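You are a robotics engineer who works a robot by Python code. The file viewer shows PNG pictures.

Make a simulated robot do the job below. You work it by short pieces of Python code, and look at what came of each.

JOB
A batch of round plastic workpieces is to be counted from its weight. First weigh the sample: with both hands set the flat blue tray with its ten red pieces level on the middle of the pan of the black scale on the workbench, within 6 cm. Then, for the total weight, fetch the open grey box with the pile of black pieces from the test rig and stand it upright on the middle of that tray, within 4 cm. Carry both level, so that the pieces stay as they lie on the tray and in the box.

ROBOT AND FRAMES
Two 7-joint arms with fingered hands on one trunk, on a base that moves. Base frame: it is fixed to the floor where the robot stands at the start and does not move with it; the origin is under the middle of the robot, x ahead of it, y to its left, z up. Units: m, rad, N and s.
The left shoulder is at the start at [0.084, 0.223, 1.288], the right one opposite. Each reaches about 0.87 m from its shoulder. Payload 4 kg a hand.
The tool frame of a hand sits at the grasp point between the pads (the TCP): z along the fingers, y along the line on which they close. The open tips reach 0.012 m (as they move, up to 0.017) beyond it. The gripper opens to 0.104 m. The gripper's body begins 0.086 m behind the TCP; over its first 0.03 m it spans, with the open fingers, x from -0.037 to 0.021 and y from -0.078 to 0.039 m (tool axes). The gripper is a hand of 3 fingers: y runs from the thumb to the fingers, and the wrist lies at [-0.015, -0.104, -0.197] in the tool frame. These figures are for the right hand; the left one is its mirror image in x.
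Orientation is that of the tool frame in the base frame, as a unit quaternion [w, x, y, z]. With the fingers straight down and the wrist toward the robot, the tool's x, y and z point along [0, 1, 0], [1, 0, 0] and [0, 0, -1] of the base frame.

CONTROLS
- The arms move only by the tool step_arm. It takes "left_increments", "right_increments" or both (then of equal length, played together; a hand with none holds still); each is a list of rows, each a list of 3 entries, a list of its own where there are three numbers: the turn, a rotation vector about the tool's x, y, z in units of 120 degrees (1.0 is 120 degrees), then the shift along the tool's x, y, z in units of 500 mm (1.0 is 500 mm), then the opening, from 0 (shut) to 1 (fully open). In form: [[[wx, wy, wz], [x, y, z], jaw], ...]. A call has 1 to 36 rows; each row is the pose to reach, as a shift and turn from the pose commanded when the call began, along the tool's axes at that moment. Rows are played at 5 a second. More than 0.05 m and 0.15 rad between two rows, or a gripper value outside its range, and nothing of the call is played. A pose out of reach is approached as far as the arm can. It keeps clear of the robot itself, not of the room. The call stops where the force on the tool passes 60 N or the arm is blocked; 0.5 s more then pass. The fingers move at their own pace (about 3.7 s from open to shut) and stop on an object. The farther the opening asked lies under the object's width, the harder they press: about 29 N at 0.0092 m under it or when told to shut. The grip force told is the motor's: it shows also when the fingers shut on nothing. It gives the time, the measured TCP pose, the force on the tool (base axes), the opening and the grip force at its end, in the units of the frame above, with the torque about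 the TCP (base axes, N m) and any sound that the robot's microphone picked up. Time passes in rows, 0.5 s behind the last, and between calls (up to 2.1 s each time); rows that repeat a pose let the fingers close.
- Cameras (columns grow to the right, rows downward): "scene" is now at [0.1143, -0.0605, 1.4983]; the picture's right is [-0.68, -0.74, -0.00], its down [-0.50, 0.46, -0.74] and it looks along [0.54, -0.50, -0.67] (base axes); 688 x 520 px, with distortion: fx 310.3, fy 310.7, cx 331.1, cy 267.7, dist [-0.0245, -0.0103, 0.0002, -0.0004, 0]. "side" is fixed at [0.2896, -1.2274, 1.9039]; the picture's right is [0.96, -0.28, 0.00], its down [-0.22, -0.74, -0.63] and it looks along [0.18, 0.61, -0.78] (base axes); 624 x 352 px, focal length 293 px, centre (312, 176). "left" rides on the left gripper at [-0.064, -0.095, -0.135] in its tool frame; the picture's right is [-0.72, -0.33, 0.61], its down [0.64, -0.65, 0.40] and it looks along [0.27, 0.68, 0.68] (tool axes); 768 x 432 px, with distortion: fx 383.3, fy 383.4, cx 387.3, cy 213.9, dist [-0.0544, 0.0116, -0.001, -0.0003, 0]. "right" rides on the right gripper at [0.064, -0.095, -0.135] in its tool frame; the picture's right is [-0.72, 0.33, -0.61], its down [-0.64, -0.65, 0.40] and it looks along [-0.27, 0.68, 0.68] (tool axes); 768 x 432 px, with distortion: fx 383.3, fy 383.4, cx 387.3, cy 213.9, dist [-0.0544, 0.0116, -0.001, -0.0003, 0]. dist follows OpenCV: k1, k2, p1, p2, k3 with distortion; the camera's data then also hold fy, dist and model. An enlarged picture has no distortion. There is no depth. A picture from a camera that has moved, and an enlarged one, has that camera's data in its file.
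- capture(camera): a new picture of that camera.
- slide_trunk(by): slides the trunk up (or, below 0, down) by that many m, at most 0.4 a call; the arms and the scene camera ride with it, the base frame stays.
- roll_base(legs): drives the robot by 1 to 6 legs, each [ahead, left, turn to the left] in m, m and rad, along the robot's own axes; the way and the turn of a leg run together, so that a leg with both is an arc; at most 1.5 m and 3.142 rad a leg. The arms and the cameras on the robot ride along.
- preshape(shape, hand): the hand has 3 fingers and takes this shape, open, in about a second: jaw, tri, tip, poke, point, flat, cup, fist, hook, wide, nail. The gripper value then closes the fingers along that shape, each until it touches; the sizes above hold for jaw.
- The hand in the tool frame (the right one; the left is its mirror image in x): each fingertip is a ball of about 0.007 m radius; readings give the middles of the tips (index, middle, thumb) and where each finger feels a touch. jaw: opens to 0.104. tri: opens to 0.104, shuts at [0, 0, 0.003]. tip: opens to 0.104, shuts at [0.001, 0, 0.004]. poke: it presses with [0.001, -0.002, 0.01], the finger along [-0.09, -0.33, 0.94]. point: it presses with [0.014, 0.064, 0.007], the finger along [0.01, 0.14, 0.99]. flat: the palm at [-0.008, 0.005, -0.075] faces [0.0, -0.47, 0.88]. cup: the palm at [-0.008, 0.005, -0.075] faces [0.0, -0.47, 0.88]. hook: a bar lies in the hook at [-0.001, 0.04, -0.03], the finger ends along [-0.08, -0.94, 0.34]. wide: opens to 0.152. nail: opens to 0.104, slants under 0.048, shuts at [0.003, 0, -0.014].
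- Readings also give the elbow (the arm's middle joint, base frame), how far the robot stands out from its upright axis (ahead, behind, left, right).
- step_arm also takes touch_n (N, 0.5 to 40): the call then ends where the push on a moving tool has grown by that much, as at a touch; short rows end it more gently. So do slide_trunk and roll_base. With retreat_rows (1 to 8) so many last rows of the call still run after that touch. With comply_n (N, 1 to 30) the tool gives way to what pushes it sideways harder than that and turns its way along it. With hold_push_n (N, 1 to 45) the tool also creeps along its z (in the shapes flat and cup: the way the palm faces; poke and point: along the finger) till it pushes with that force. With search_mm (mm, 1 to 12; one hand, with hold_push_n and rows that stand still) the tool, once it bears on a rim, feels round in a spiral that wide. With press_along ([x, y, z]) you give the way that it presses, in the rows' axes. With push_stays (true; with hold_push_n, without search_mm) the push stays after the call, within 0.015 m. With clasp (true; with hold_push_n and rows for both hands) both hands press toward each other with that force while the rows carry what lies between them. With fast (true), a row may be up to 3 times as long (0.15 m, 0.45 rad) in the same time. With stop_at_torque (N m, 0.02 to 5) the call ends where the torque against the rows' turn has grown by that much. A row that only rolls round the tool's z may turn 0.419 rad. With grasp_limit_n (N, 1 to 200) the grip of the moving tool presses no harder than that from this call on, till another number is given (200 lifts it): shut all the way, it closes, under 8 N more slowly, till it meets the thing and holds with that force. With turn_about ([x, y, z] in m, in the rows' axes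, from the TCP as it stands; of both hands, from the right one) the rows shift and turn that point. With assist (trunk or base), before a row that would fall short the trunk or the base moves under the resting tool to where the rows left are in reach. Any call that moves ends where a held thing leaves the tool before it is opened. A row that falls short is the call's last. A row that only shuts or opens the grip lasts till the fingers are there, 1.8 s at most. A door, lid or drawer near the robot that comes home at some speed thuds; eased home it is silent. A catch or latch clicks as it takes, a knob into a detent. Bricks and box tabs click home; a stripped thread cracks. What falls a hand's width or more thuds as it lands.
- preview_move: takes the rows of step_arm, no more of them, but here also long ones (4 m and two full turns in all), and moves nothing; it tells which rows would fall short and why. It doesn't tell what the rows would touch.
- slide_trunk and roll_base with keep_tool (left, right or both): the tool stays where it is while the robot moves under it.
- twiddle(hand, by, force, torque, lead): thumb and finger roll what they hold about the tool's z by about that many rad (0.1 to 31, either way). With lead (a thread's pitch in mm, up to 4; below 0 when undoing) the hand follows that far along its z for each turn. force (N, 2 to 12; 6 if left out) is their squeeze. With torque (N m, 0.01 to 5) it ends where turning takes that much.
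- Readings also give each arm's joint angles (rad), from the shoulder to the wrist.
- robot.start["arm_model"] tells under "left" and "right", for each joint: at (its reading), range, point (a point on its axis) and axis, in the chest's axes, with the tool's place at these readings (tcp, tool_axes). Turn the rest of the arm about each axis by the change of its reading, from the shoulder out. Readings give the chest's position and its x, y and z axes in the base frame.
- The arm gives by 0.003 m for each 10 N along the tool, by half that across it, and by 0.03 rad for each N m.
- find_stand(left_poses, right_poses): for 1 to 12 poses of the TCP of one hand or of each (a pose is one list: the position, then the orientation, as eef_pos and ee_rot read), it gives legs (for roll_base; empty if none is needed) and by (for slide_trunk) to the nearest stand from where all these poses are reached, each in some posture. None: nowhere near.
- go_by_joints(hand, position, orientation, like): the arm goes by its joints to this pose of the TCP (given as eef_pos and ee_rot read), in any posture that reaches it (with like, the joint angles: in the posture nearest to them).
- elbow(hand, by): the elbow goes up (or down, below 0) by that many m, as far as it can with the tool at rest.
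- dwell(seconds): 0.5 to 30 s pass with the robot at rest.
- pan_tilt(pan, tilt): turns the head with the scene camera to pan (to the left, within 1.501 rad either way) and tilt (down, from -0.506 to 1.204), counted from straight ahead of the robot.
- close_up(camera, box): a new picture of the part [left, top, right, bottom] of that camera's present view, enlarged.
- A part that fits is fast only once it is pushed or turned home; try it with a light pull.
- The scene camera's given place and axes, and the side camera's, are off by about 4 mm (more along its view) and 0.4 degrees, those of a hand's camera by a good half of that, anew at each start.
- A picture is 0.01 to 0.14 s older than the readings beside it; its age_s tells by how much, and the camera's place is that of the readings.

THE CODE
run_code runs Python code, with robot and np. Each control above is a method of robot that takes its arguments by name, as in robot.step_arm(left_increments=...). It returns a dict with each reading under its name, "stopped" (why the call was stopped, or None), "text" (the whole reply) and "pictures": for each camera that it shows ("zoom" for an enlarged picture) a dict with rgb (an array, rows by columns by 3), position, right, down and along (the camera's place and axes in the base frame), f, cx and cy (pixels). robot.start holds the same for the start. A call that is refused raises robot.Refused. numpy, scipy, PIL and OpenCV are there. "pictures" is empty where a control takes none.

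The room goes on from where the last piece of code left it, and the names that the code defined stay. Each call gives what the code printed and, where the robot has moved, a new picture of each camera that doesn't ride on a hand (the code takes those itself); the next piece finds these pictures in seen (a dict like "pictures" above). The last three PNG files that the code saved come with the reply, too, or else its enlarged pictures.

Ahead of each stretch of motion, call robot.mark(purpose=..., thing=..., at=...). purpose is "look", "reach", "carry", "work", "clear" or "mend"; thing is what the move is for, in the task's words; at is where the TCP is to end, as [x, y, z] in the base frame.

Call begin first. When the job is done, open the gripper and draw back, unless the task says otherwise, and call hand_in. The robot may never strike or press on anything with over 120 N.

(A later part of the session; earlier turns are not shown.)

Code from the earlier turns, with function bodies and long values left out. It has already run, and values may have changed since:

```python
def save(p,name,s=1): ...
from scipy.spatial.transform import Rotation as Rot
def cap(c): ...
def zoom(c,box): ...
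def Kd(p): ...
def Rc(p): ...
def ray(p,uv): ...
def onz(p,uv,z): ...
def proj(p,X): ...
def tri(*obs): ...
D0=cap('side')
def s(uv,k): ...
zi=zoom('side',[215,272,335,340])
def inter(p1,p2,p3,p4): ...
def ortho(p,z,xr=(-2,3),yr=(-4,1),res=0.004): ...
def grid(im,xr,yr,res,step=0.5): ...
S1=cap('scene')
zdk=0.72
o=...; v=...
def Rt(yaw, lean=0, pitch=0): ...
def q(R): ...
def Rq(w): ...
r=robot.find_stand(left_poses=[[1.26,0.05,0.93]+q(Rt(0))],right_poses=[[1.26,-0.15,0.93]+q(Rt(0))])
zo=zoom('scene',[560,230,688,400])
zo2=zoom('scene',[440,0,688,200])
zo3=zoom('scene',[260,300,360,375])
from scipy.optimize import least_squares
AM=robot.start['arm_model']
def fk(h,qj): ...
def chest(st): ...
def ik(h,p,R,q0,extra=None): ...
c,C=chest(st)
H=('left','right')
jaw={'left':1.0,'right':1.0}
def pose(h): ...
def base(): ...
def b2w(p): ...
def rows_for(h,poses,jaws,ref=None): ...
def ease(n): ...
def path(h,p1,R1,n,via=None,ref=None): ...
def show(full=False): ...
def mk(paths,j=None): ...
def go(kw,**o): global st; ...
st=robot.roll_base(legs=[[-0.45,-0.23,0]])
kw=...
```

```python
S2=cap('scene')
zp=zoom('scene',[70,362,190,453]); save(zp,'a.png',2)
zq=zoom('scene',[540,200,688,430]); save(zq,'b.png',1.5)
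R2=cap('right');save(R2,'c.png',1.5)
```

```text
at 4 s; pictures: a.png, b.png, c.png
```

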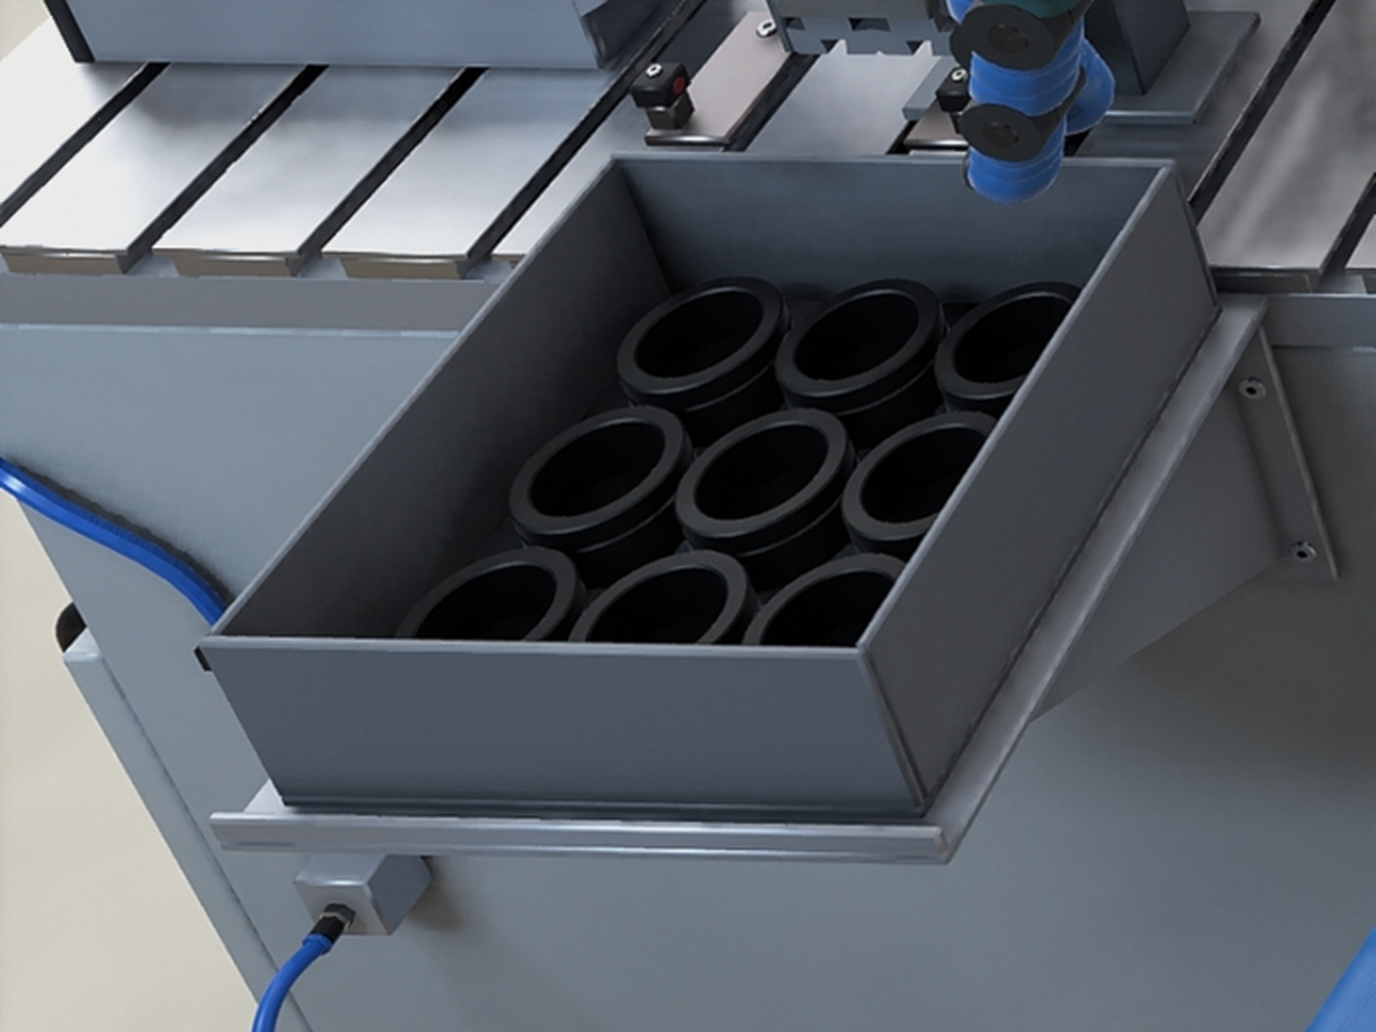

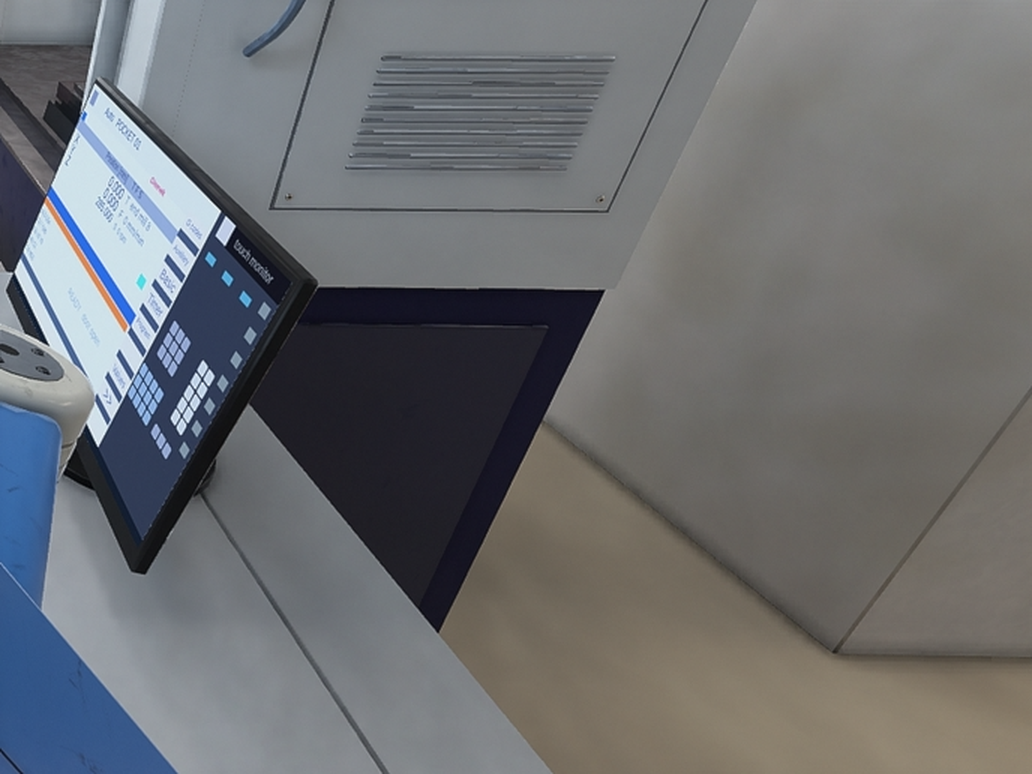

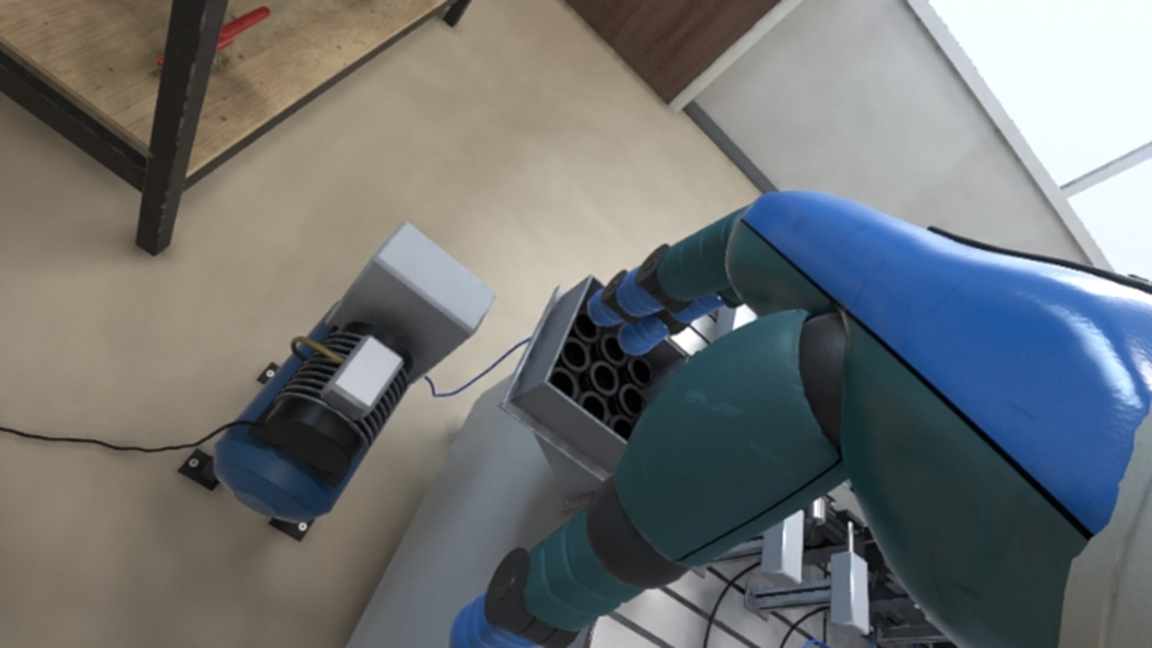

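```python
BX=[]
for n,a,b in [('+x -y',(613,156),(803,457)),('-x -y',(1173,161),(324,633)),('-x +y',(863,654),(242,169)),('+x +y',(204,642),(682,22))]:
    r=tri((zp,s(a,2)),(zi,s(b,2)));print(n,r);BX.append(r[0])
BX=np.array(BX);print(BX.mean(0))
def onvert(p,uv,xy):
    o,v=ray(p,uv);t=np.dot(np.array(xy[:2])-o[:2],v[:2])/np.dot(v[:2],v[:2]);return o+t*v
print('bottom',onvert(zp,s((922,817),2),BX[2]),onvert(zp,s((284,806),2),BX[3]))
print('lip top', tri((zp,s((210,817),2)),(zi,s((713,46),2))))
print('bracket',tri((zp,s((647,136),2)),(zo3,s((312,330),1.5))),tri((zp,s((727,138),2)),(zo3,s((380,331),1.5)),(zi,s((615,419),2))))
print('cabinet corner',tri((zq,s((836,654),1.5)),(zo,s((920,643),1.5))),onz(zq,s((836,654),1.5),0),onz(zo,s((920,643),1.5),0),onz(zq,s((545,422),1.5),0))
print('mill corner',tri((zq,s((617,289),1.5)),(zo,s((712,174),1.5))))
print('monitor corner',tri((zq,s((318,281),1.5)),(zo,s((565,103),1.5))))
print('desk',onz(S2,(610,455),0.826))
go(kw)
```

```text
+x -y (array([ 0.2968, -0.9613,  0.8298]), [0.0016687289410505807, 0.0016687289410504855])
-x -y (array([ 0.1379, -0.9695,  0.8313]), [0.0021375064766562244, 0.002137506476656281])
-x +y (array([ 0.1304, -0.8167,  0.8291]), [0.003213431966808243, 0.003213431966808187])
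+x +y (array([ 0.2894, -0.8087,  0.8289]), [0.0024649538657512586, 0.002464953865751476])
[ 0.2136 -0.889   0.8298]
bottom [ 0.1291 -0.8182  0.77  ] [ 0.2887 -0.8096  0.7692]
lip top (array([ 0.2992, -0.7999,  0.7768]), [0.0016958864672686682, 0.0016958864672687866])
bracket (array([ 0.261 , -0.942 ,  0.8604]), [0.00022825141636307773, 0.0002282514163629119]) (array([ 0.2396, -0.9414,  0.8614]), [0.0016673024930847014, 0.0016091309745368384, 0.0031629747843964864])
cabinet corner (array([-2.4201, -1.7495,  0.0159]), [0.0023077638911923205, 0.0023077638911919596]) [-2.4419 -1.762   0.    ] [-2.4458 -1.7694  0.    ] [-2.4004 -2.4596  0.    ]
mill corner (array([-1.5842, -1.5857,  0.8553]), [0.0007447568567114016, 0.0007447568567116976])
monitor corner (array([-0.8054, -0.9853,  1.1739]), [0.0009368119829563184, 0.0009368119829567009])
desk [-1.0077 -0.8074  0.826 ]
stopped: None t 8.2 base [-0.4466, -0.2311, 0.004] out [0.524, 0.34, 0.491, 0.538] chest [-0.4426, -0.2318, 1.2823]
left [0.0215, -0.1128, 0.999] [0.0, 0.935, 0.356, -0.001] F [-0.6, -0.2, -0.5] T [0.02, 0.02, 0.01] gap 0.0314 grip 0.1
   q [0.351, 0.7, -0.374, 2.204, 0.904, -1.431, 0.033] elbow [-0.2352, 0.1817, 1.0589] tips [[-0.0059, 0.0221, 0.0043], [0.0107, 0.0231, 0.0035], [-0.0001, -0.024, 0.0031]]
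right [0.0233, -0.3427, 0.9998] [-0.002, 0.351, 0.937, -0.002] F [-0.1, 0.0, -0.5] T [-0.01, -0.01, -0.03] gap 0.0311 grip 0.1
   q [0.538, 0.963, -0.637, 2.208, 1.007, -1.185, 0.23] elbow [-0.2087, -0.6907, 1.1354] tips [[0.0063, 0.023, 0.0043], [-0.0123, 0.0221, 0.0041], [-0.0001, -0.0242, 0.0029]]
left joints allow a turn about the tool's z of [3.491, -1.047]
right joints allow a turn about the tool's z of [1.222, -3.491]
at 8 s; pictures: scene, side
```

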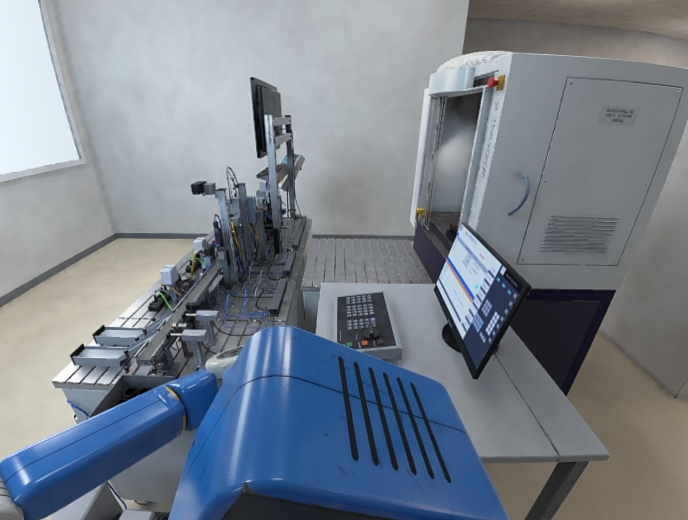

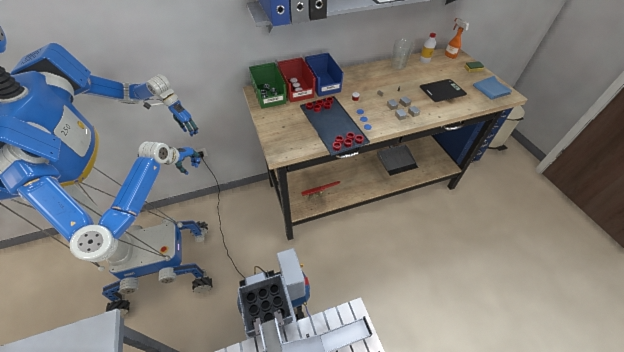

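```python
for h,sg in (('left',1),('right',-1)):
    c,C=chest(st);p,R=pose(h)
    x,e1,e2,pts=ik(h,C.T@(p-c),C.T@R.as_matrix(),np.array(st[h+'_joint angles']),lambda x,pts:[0.3*(pts[3][1]-sg*0.228)])
    print(x,e1,e2,c+C@pts[3])
    st=robot.go_by_joints(hand=h,position=list(map(float,p)),orientation=q(R),like=list(map(float,x)))
show()
```

```text
[ 0.2321  0.0177 -0.0083  2.1918  0.4809 -1.8782 -0.4933] 1.612508441701214e-11 5.593525675260058e-11 [-0.2709 -0.0031  0.9776]
[ 0.2391  0.0328 -0.0136  2.1879  0.4996 -1.879  -0.4781] 1.1487589816380692e-15 3.053192386278556e-15 [-0.2661 -0.4597  0.9786]
stopped: None t 10.5 base [-0.4465, -0.2311, 0.004] out [0.522, 0.34, 0.454, 0.454] chest [-0.4421, -0.232, 1.2811]
left [0.0202, -0.1125, 0.9984] [0.0, 0.935, 0.356, -0.001] F [0.2, -0.4, 0.1] T [-0.01, 0.0, 0.0] gap 0.0314 grip 0.1
   q [0.302, 0.557, -0.283, 2.206, 0.836, -1.546, -0.061] elbow [-0.2498, 0.1489, 1.03] tips [[-0.0059, 0.0221, 0.0043], [0.0107, 0.0231, 0.0035], [-0.0001, -0.024, 0.0031]]
right [0.0224, -0.3422, 1.0001] [-0.004, 0.35, 0.937, -0.002] F [-0.3, -0.3, 0.5] T [0.01, -0.01, -0.01] gap 0.0311 grip 0.1
   q [0.319, 0.56, -0.3, 2.199, 0.84, -1.546, -0.049] elbow [-0.2397, -0.6101, 1.0315] tips [[0.0063, 0.023, 0.0043], [-0.0123, 0.0221, 0.0041], [-0.0001, -0.0242, 0.0029]]
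at 11 s; pictures: scene, side
```

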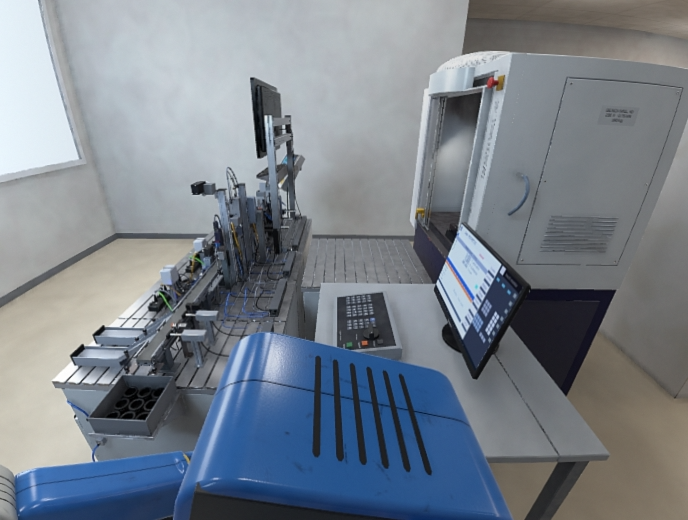

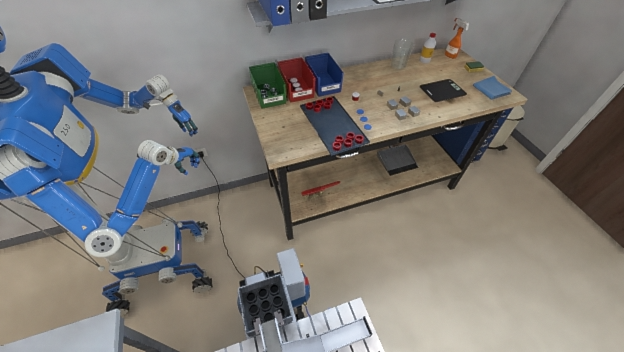

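```python
st=robot.elbow(hand='left',by=-0.052);print(st['stopped'],st['left_elbow'],st['stands out'])
if st['stands out'][2]<0.42:
    st=robot.elbow(hand='right',by=-0.053)
show()
```

```text
None [-0.268, 0.0245, 0.9801] [0.522, 0.34, 0.309, 0.456]
stopped: None t 12.9 base [-0.4466, -0.2311, 0.004] out [0.522, 0.34, 0.312, 0.317] chest [-0.4432, -0.2312, 1.2809]
left [0.021, -0.1121, 0.9994] [0.0, 0.935, 0.356, -0.001] F [0.3, 0.4, 0.3] T [-0.01, 0.01, 0.01] gap 0.0314 grip 0.1
   q [0.232, 0.119, -0.051, 2.201, 0.565, -1.834, -0.403] elbow [-0.274, 0.0259, 0.9827] tips [[-0.0059, 0.0221, 0.0043], [0.0107, 0.0231, 0.0035], [-0.0001, -0.024, 0.0031]]
right [0.0213, -0.3426, 0.9983] [-0.004, 0.35, 0.937, -0.002] F [0.1, 0.0, 0.8] T [-0.03, -0.02, -0.03] gap 0.0311 grip 0.1
   q [0.244, 0.138, -0.073, 2.192, 0.578, -1.827, -0.377] elbow [-0.2641, -0.4907, 0.979] tips [[0.0063, 0.023, 0.0043], [-0.0123, 0.0221, 0.0041], [-0.0001, -0.0242, 0.0029]]
at 13 s; pictures: scene, side
```

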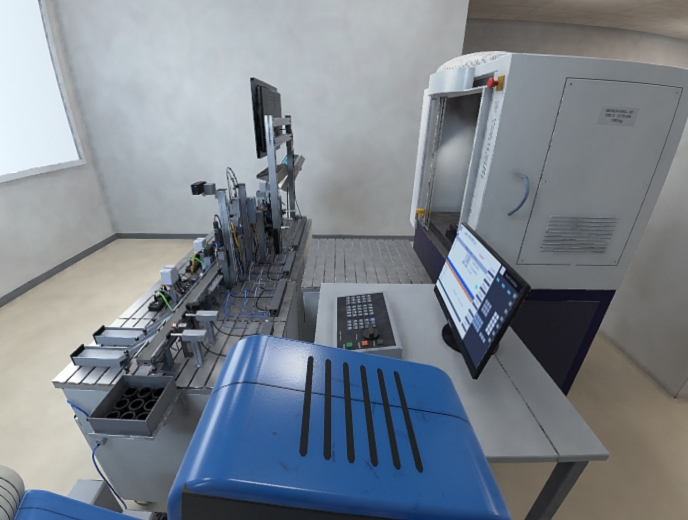

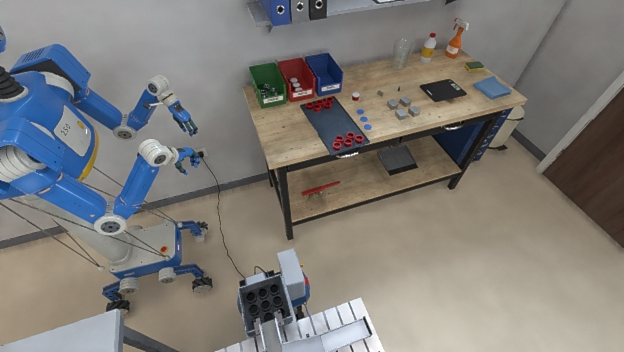

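```python
def legs_to(wps,b=None):
    b=base() if b is None else np.array(b,float);out=[]
    for w in wps:
        w=np.array(w,float);th=(w[2]-b[2]+np.pi)%(2*np.pi)-np.pi
        d=w[:2]-b[:2];a=-(b[2]+th/2)
        v=np.array([np.cos(a)*d[0]-np.sin(a)*d[1],np.sin(a)*d[0]+np.cos(a)*d[1]])
        if abs(th)>1e-6: v*= (th/2)/np.sin(th/2)
        out.append([float(v[0]),float(v[1]),float(th)]);b=w
    return out
RA=0.05
st=robot.roll_base(legs=legs_to([[-0.78,-0.23,-0.8]]));print(st['stopped'],base())
if np.linalg.norm(base()[:2]-[-0.78,-0.23])<0.04:
    st=robot.roll_base(legs=legs_to([[-1.1,-0.26,-np.pi/2+RA]]))
show()
S3=cap('scene');save(S3,'a.png',2)
```

```text
None [-0.7855 -0.2288 -0.798 ]
stopped: None t 18.7 base [-1.1043, -0.2608, -1.519] out [0.523, 0.33, 0.31, 0.315] chest [-1.1075, -0.2646, 1.2806]
left [-0.9646, -0.7222, 0.9992] [0.0, 0.923, -0.385, -0.001] F [-0.1, 0.4, 0.6] T [0.01, 0.0, -0.02] gap 0.0314 grip 0.0
   q [0.232, 0.119, -0.051, 2.201, 0.565, -1.834, -0.403] elbow [-0.838, -0.4255, 0.981] tips [[-0.0059, 0.0221, 0.0043], [0.0107, 0.0231, 0.0035], [-0.0001, -0.024, 0.0031]]
right [-1.1951, -0.7347, 0.9995] [-0.004, 0.899, 0.438, 0.001] F [0.6, -0.5, 0.8] T [-0.01, 0.0, 0.02] gap 0.0311 grip 0.2
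   q [0.246, 0.129, -0.068, 2.194, 0.569, -1.834, -0.386] elbow [-1.3561, -0.4573, 0.9805] tips [[0.0063, 0.023, 0.0043], [-0.0123, 0.0221, 0.0041], [-0.0001, -0.0242, 0.0029]]
at 19 s; pictures: scene, side, a.png
```

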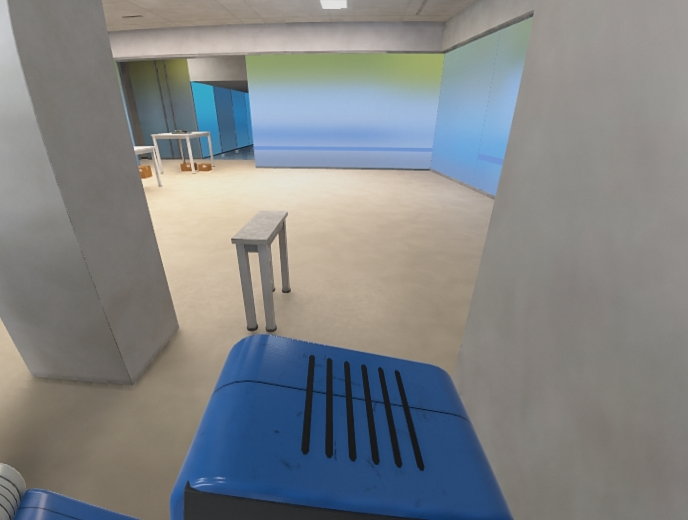

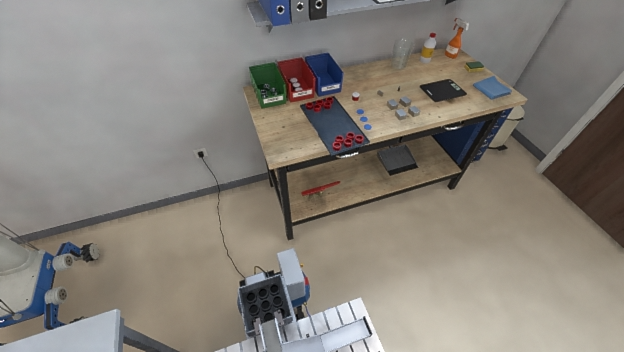

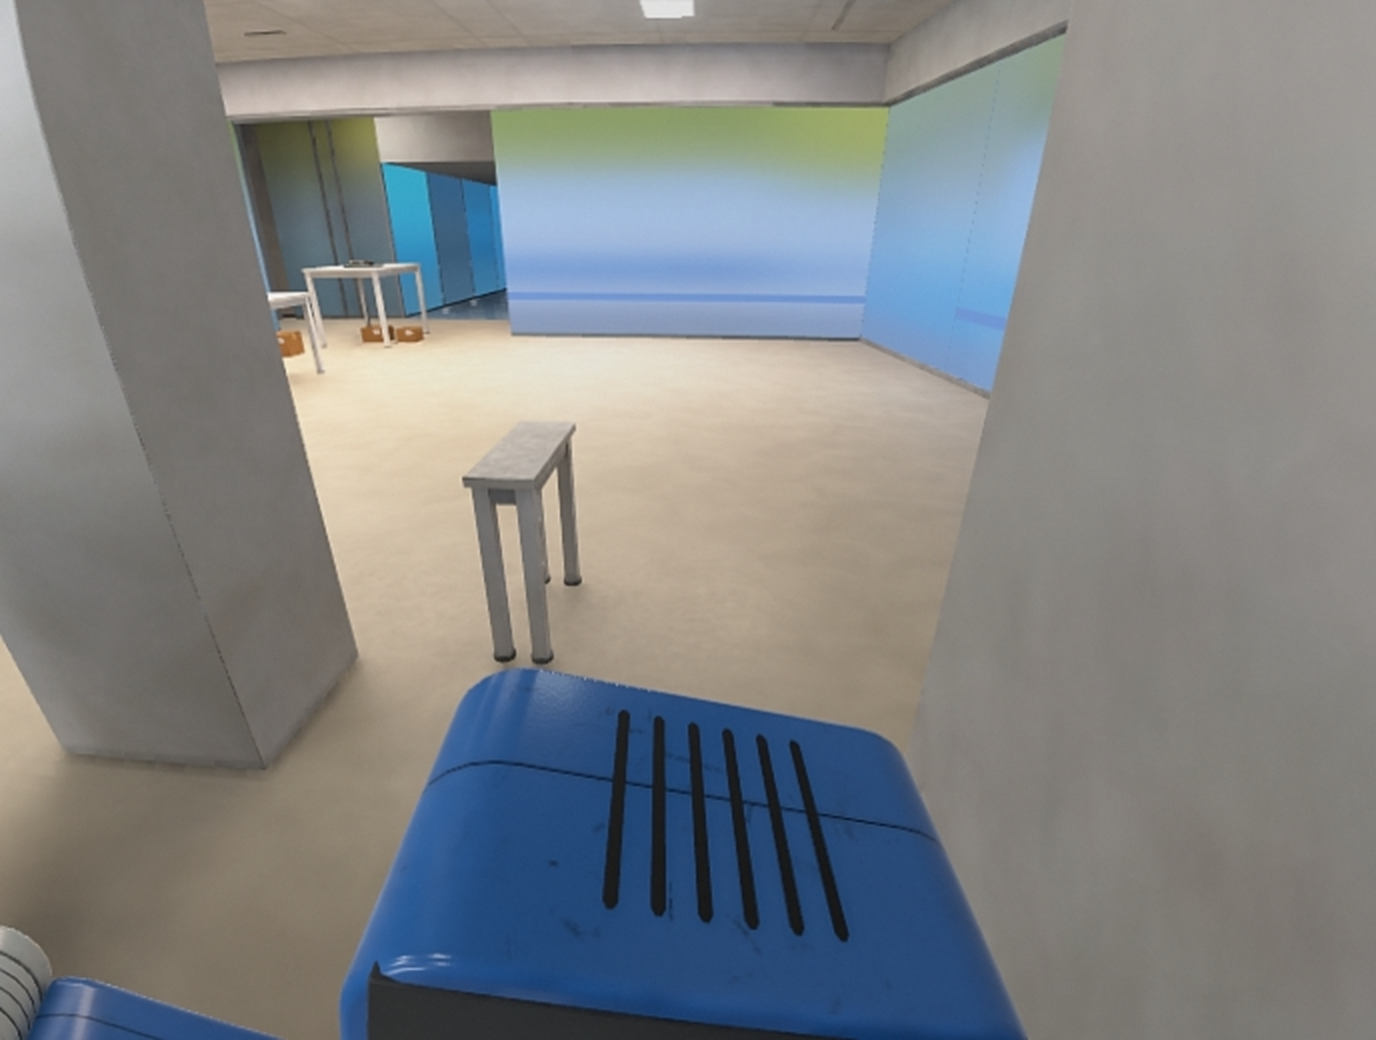

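```python
print([onz(S3,s(u,2),0) for u in [(264,769),(65,754),(358,657),(542,660)]])
st=robot.roll_base(legs=legs_to([[-2.055,-0.65,-np.pi/2+RA]]));print(st['stopped'],base())
st=robot.pan_tilt(pan=0,tilt=0.6)
S4=cap('scene');save(S4,'a.png',2)
```

```text
[array([-2.4529, -1.7679,  0.    ]), array([-2.4005, -2.4843,  0.    ]), array([-3.0426, -1.7951,  0.    ]), array([-3.1241, -1.0541,  0.    ])]
None [-2.075  -0.6444 -1.527 ]
at 26 s; pictures: scene, side, a.png
```

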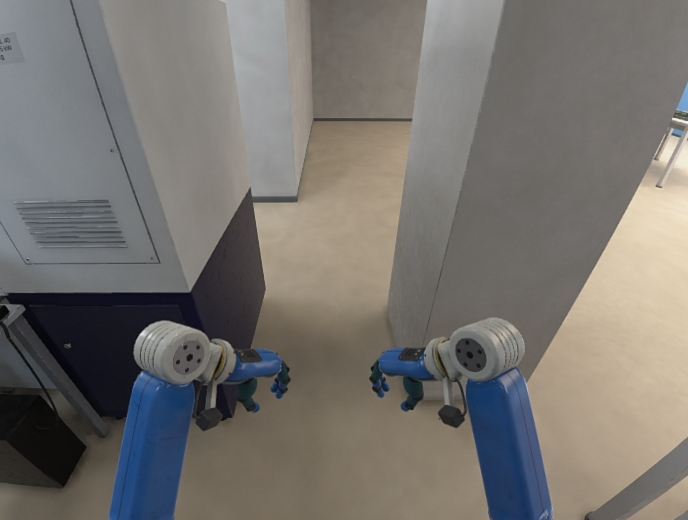

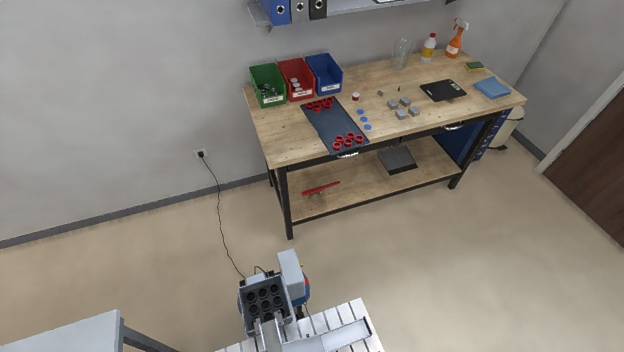

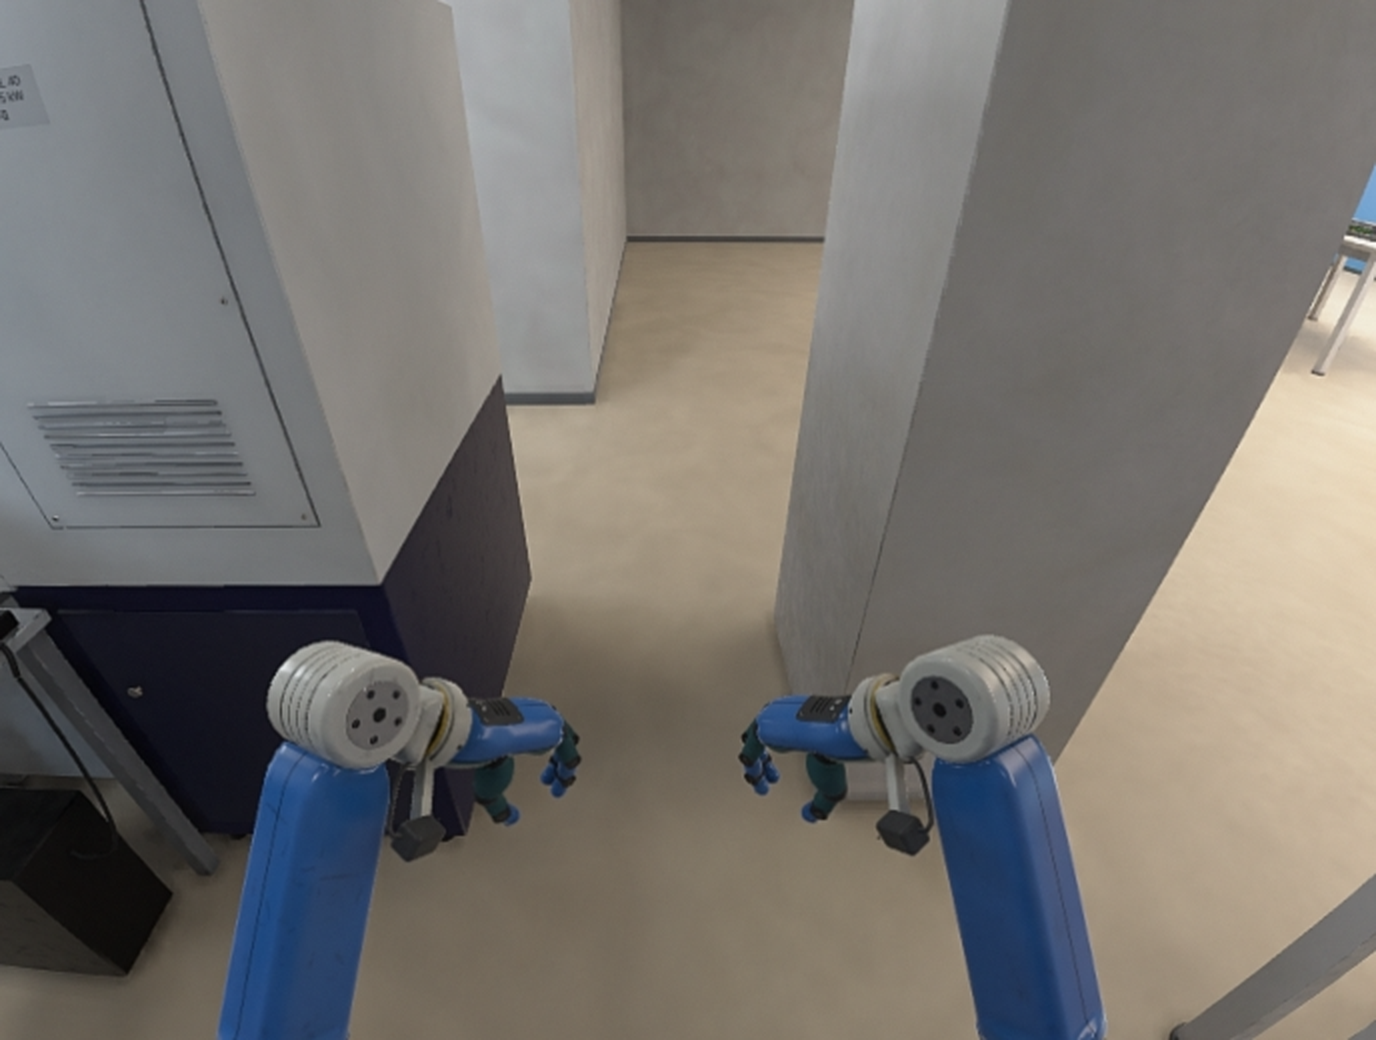

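```python
print('mill',onz(S4,s((381,585),2),0.855),onz(S4,s((501,374),2),0.855),onz(S4,s((531,580),2),0.05))
print('pillar',onz(S4,s((776,622),2),0),onz(S4,s((870,800),2),0))
print('wall',onz(S4,s((594,404),2),0),'leg',onz(S4,s((1180,1035),2),0))
```

```text
mill [-1.5595 -1.5731  0.855 ] [-1.5014 -2.5767  0.855 ] [-1.4925 -2.5933  0.05  ]
pillar [-2.4007 -2.4558  0.    ] [-2.5786 -1.7648  0.    ]
wall [-1.4826 -4.4054 -0.    ] leg [-3.1044 -1.2362  0.    ]
at 26 s; pictures: none, as the robot has not moved
```

```python
st=robot.roll_base(legs=legs_to([[-2.0,-1.8,-np.pi/2+0.055]]));print(st['stopped'],base())
if st['stopped'] is None and abs(base()[0]+2.0)<0.05:
    st=robot.roll_base(legs=legs_to([[-1.93,-3.0,-np.pi/2+0.055],[-1.73,-3.42,-0.45]]));print(st['stopped'],base())
S5=cap('scene');save(S5,'a.png',2)
```

```text
None [-2.0069 -1.8293 -1.531 ]
None [-1.7208 -3.41   -0.437 ]
at 41 s; pictures: scene, side, a.png
```

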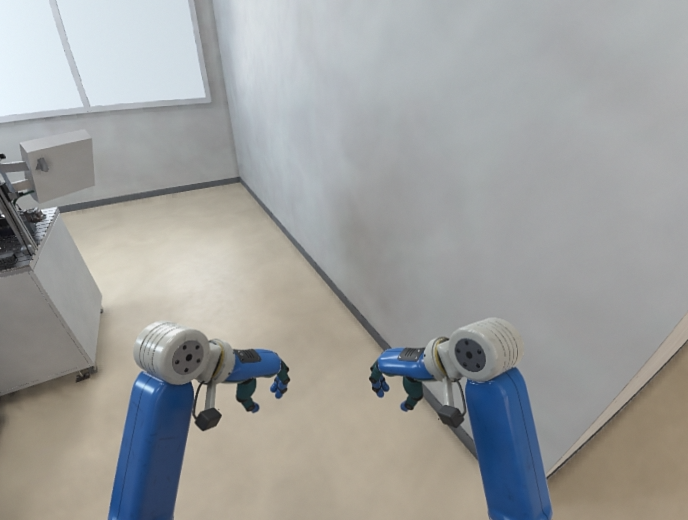

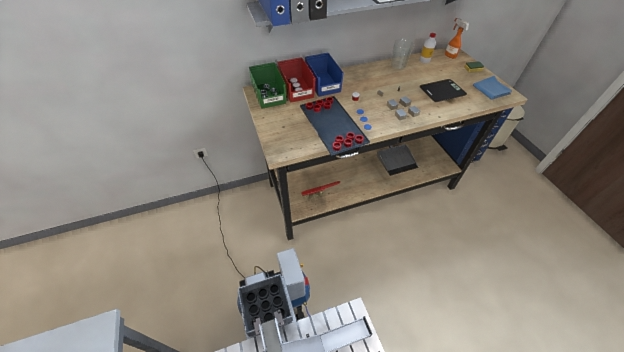

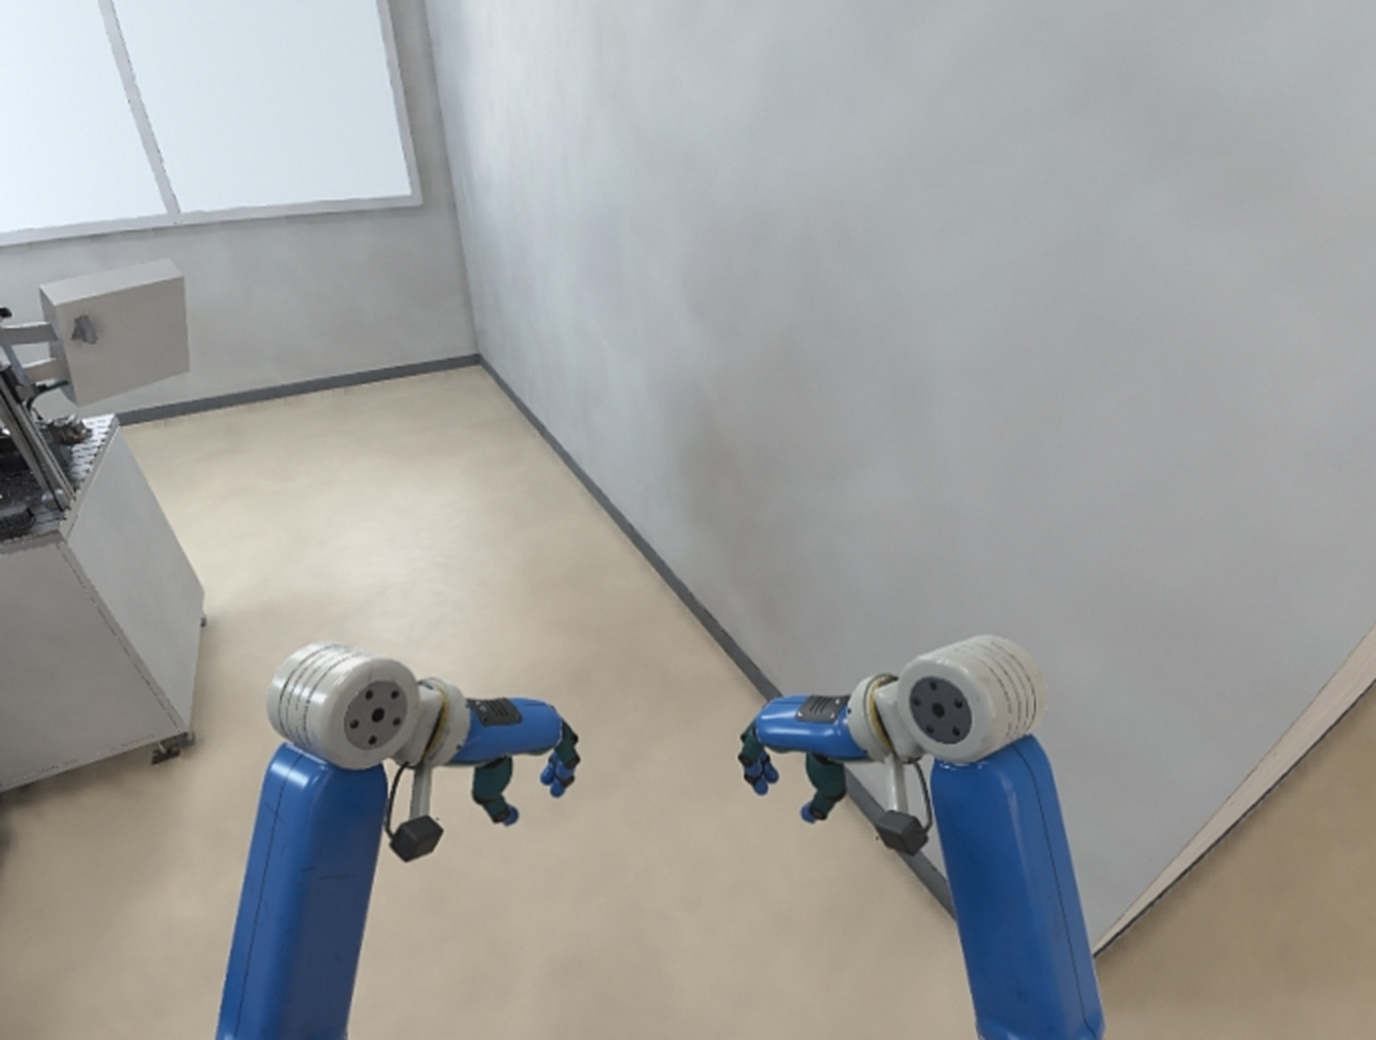

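```python
o,v=ray(S5,s((188,370),2));print('panel',[o+v*(x-o[0])/v[0] for x in(-0.1,0.1,0.4)],'wall',onz(S5,s((760,690),2),0),'rig',onz(S5,s((190,745),2),0))
st=robot.roll_base(legs=legs_to([[-0.4,-3.67,RA],[0.7,-3.62,RA]]));print(st['stopped'],base())
if st['stopped'] is None:
    S6=cap('scene');save(S6,'a.png',1.5)
```

```text
panel [array([-0.1   , -3.1062,  1.0931]), array([ 0.1   , -3.0574,  1.037 ]), array([ 0.4   , -2.9843,  0.953 ])] wall [-0.5039 -4.3137  0.    ] rig [ 0.0079 -2.6852  0.    ]
None [ 0.7091 -3.6267  0.062 ]
at 53 s; pictures: scene, side, a.png
```

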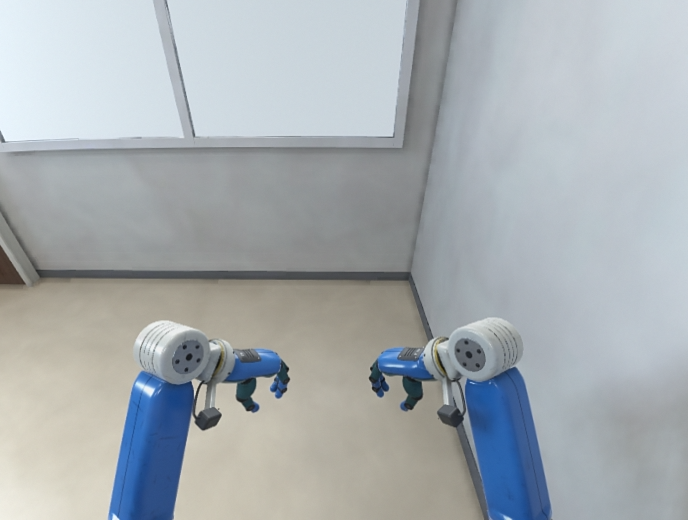

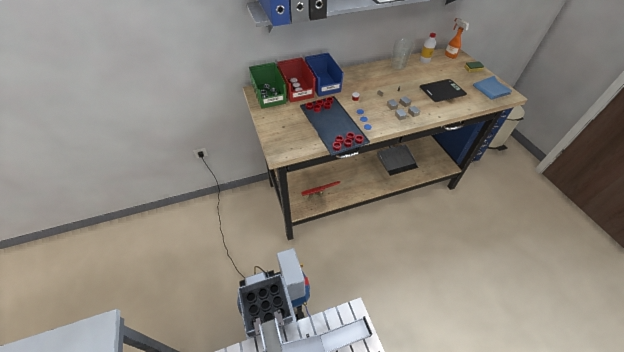

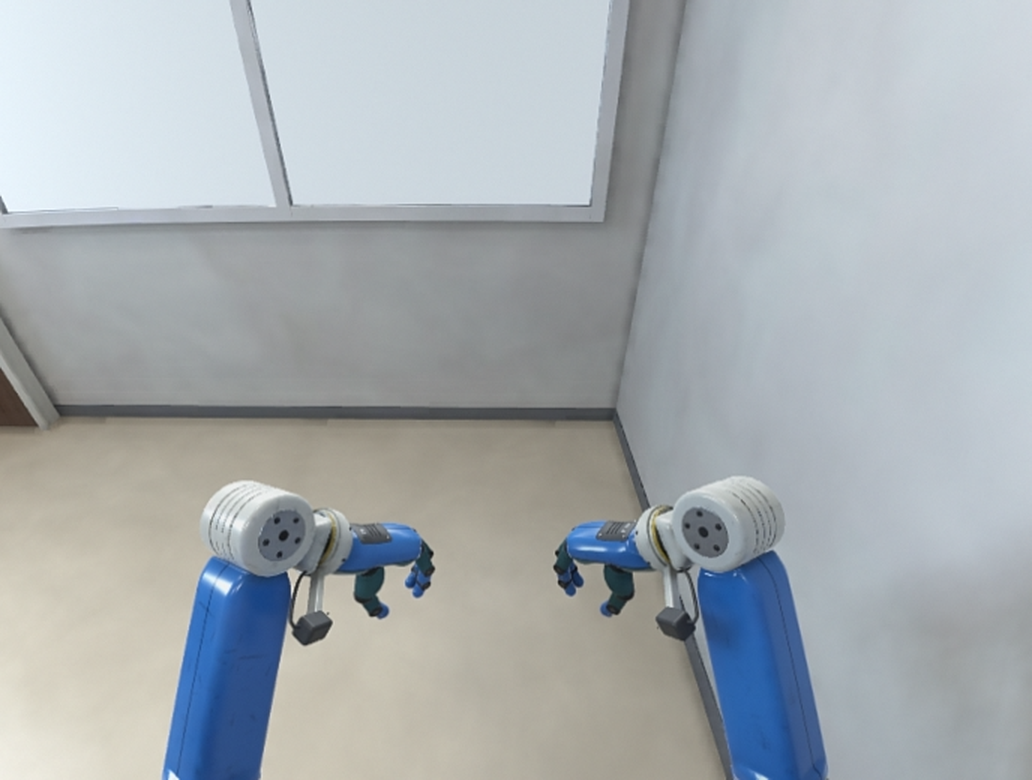

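```python
TC=np.array([0.720,-0.141]);TA=np.radians(7.1)
SC=np.array([1.378,-0.056]);SA=np.radians(3.2)
def graspposes(cxy,a,z,half=0.103):
    ex=np.array([np.cos(a),np.sin(a),0]);c3=np.array([cxy[0],cxy[1],z])
    return {'left':(c3-half*ex,Rt(a)),'right':(c3+half*ex,Rt(a+np.pi))}
def test(stand,poses,zc=1.281,ew=0.33):
    C=Rot.from_euler('z',stand[2]).as_matrix();c=np.array([stand[0],stand[1],zc])
    for h in poses:
        p,R=poses[h]
        x,e1,e2,pts=ik(h,C.T@(p-c),C.T@R.as_matrix(),np.array([0.5,0.5,-0.2,1.6,0.9,-1.5,-0.7]))
        print(h,x,round(e1,4),round(e2,4),'elbow(rob)',pts[3],'wrist',pts[5])
for stand in [(1.08,-0.60,np.radians(95)),(0.95,-0.62,np.radians(97))]:
    print(stand);test(stand,graspposes(TC,TA,0.912));test(stand,graspposes(SC,SA,0.93))
g1=graspposes(TC,TA,0.912);g2=graspposes(SC,SA,0.93);g3=graspposes((SC+TC)/2,SA,0.99)
r=robot.find_stand(**{h+'_poses':[list(map(float,g[h][0]))+q(g[h][1]) for g in(g1,g2,g3)] for h in H});print(r['text'])
if r.get('legs'):
    b=base()
    for l in r['legs']:
        b=b+np.array([np.cos(b[2])*l[0]-np.sin(b[2])*l[1],np.sin(b[2])*l[0]+np.cos(b[2])*l[1],l[2]])
    print(b)
```

```text
(1.08, -0.6, np.float64(1.6580627893946132))
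left [ 0.2999  0.7681  0.133   1.3036  1.3526 -1.8075 -1.5879] 0.0 0.0 elbow(rob) [ 0.1868  0.4461 -0.2059] wrist [ 0.4961  0.5265 -0.1718]
right [ 0.7707 -0.1733 -0.5847  1.1398  0.7843 -1.3139 -0.7646] 0.0 0.0 elbow(rob) [ 0.2939 -0.1211 -0.2137] wrist [ 0.5113  0.1119 -0.1718]
left [ 0.9363 -0.2561 -0.5083  0.8982  0.8004 -1.2602 -0.813 ] 0.0 0.0 elbow(rob) [ 0.3132  0.0918 -0.1738] wrist [ 0.5376 -0.1374 -0.1538]
right [ 0.4415  0.8055  0.1112  1.0904  1.337  -1.8406 -1.6872] 0.0 0.0 elbow(rob) [ 0.223  -0.4433 -0.1774] wrist [ 0.5245 -0.5521 -0.1538]
(0.95, -0.62, np.float64(1.6929693744344996))
left [ 0.3362  0.6162 -0.0561  1.5512  1.2868 -1.7064 -1.2959] 0.0 0.0 elbow(rob) [ 0.2041  0.4027 -0.235 ] wrist [ 0.5182  0.3774 -0.1718]
right [ 0.5838  0.1345 -0.5091  1.5062  0.9141 -1.462  -0.808 ] 0.0 0.0 elbow(rob) [ 0.2743 -0.2305 -0.2506] wrist [ 0.5189 -0.0375 -0.1718]
left [ 1.5107 -0.3814 -1.5637  0.3905  2.1458 -0.701  -0.8535] 0.0446 0.0871 elbow(rob) [ 0.318   0.0113 -0.0596] wrist [ 0.4973 -0.2407 -0.1472]
right [ 0.8492  1.0005 -0.3011  0.1813  1.4723 -1.7677 -2.2717] 0.0129 0.0318 elbow(rob) [ 0.2904 -0.4532 -0.0694] wrist [ 0.4961 -0.6874 -0.148 ]
legs: None
by: None
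at 53 s; pictures: scene, side
```

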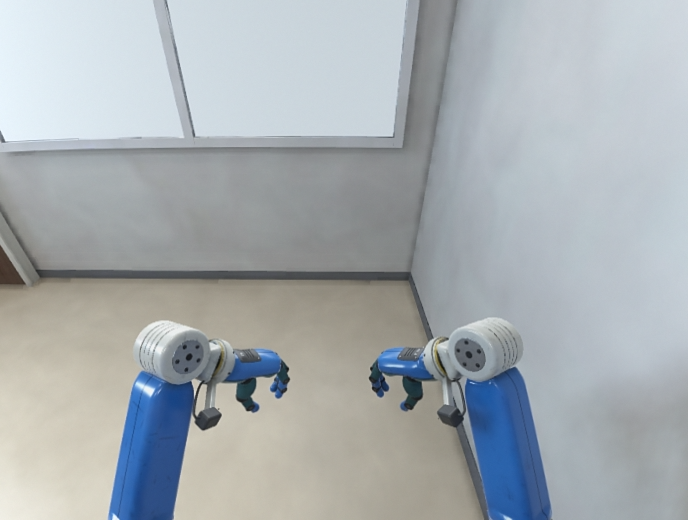

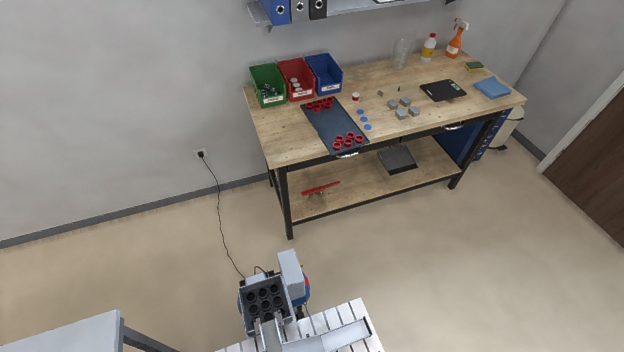

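```python
st=robot.roll_base(legs=legs_to([[1.42,-2.78,np.radians(98)],[1.2,-1.36,np.radians(98)]]));print(st['stopped'],base())
S7=cap('scene');save(S7,'a.png',2)
r=robot.find_stand(**{h+'_poses':[list(map(float,g[h][0]))+q(g[h][1]) for g in(g1,g2,g3)] for h in H});print(r['text'])
def endof(legs):
    b=base()
    for l in legs:
        b=b+np.array([np.cos(b[2])*l[0]-np.sin(b[2])*l[1],np.sin(b[2])*l[0]+np.cos(b[2])*l[1],l[2]])
    return b
if r.get('legs'): print(endof(r['legs']))
```

```text
None [ 1.2478 -1.3331  1.676 ]
legs: [[0.75, 0.075, 0.0]]
by: -0.2
[ 1.0945 -0.5951  1.676 ]
at 66 s; pictures: scene, side, a.png
```

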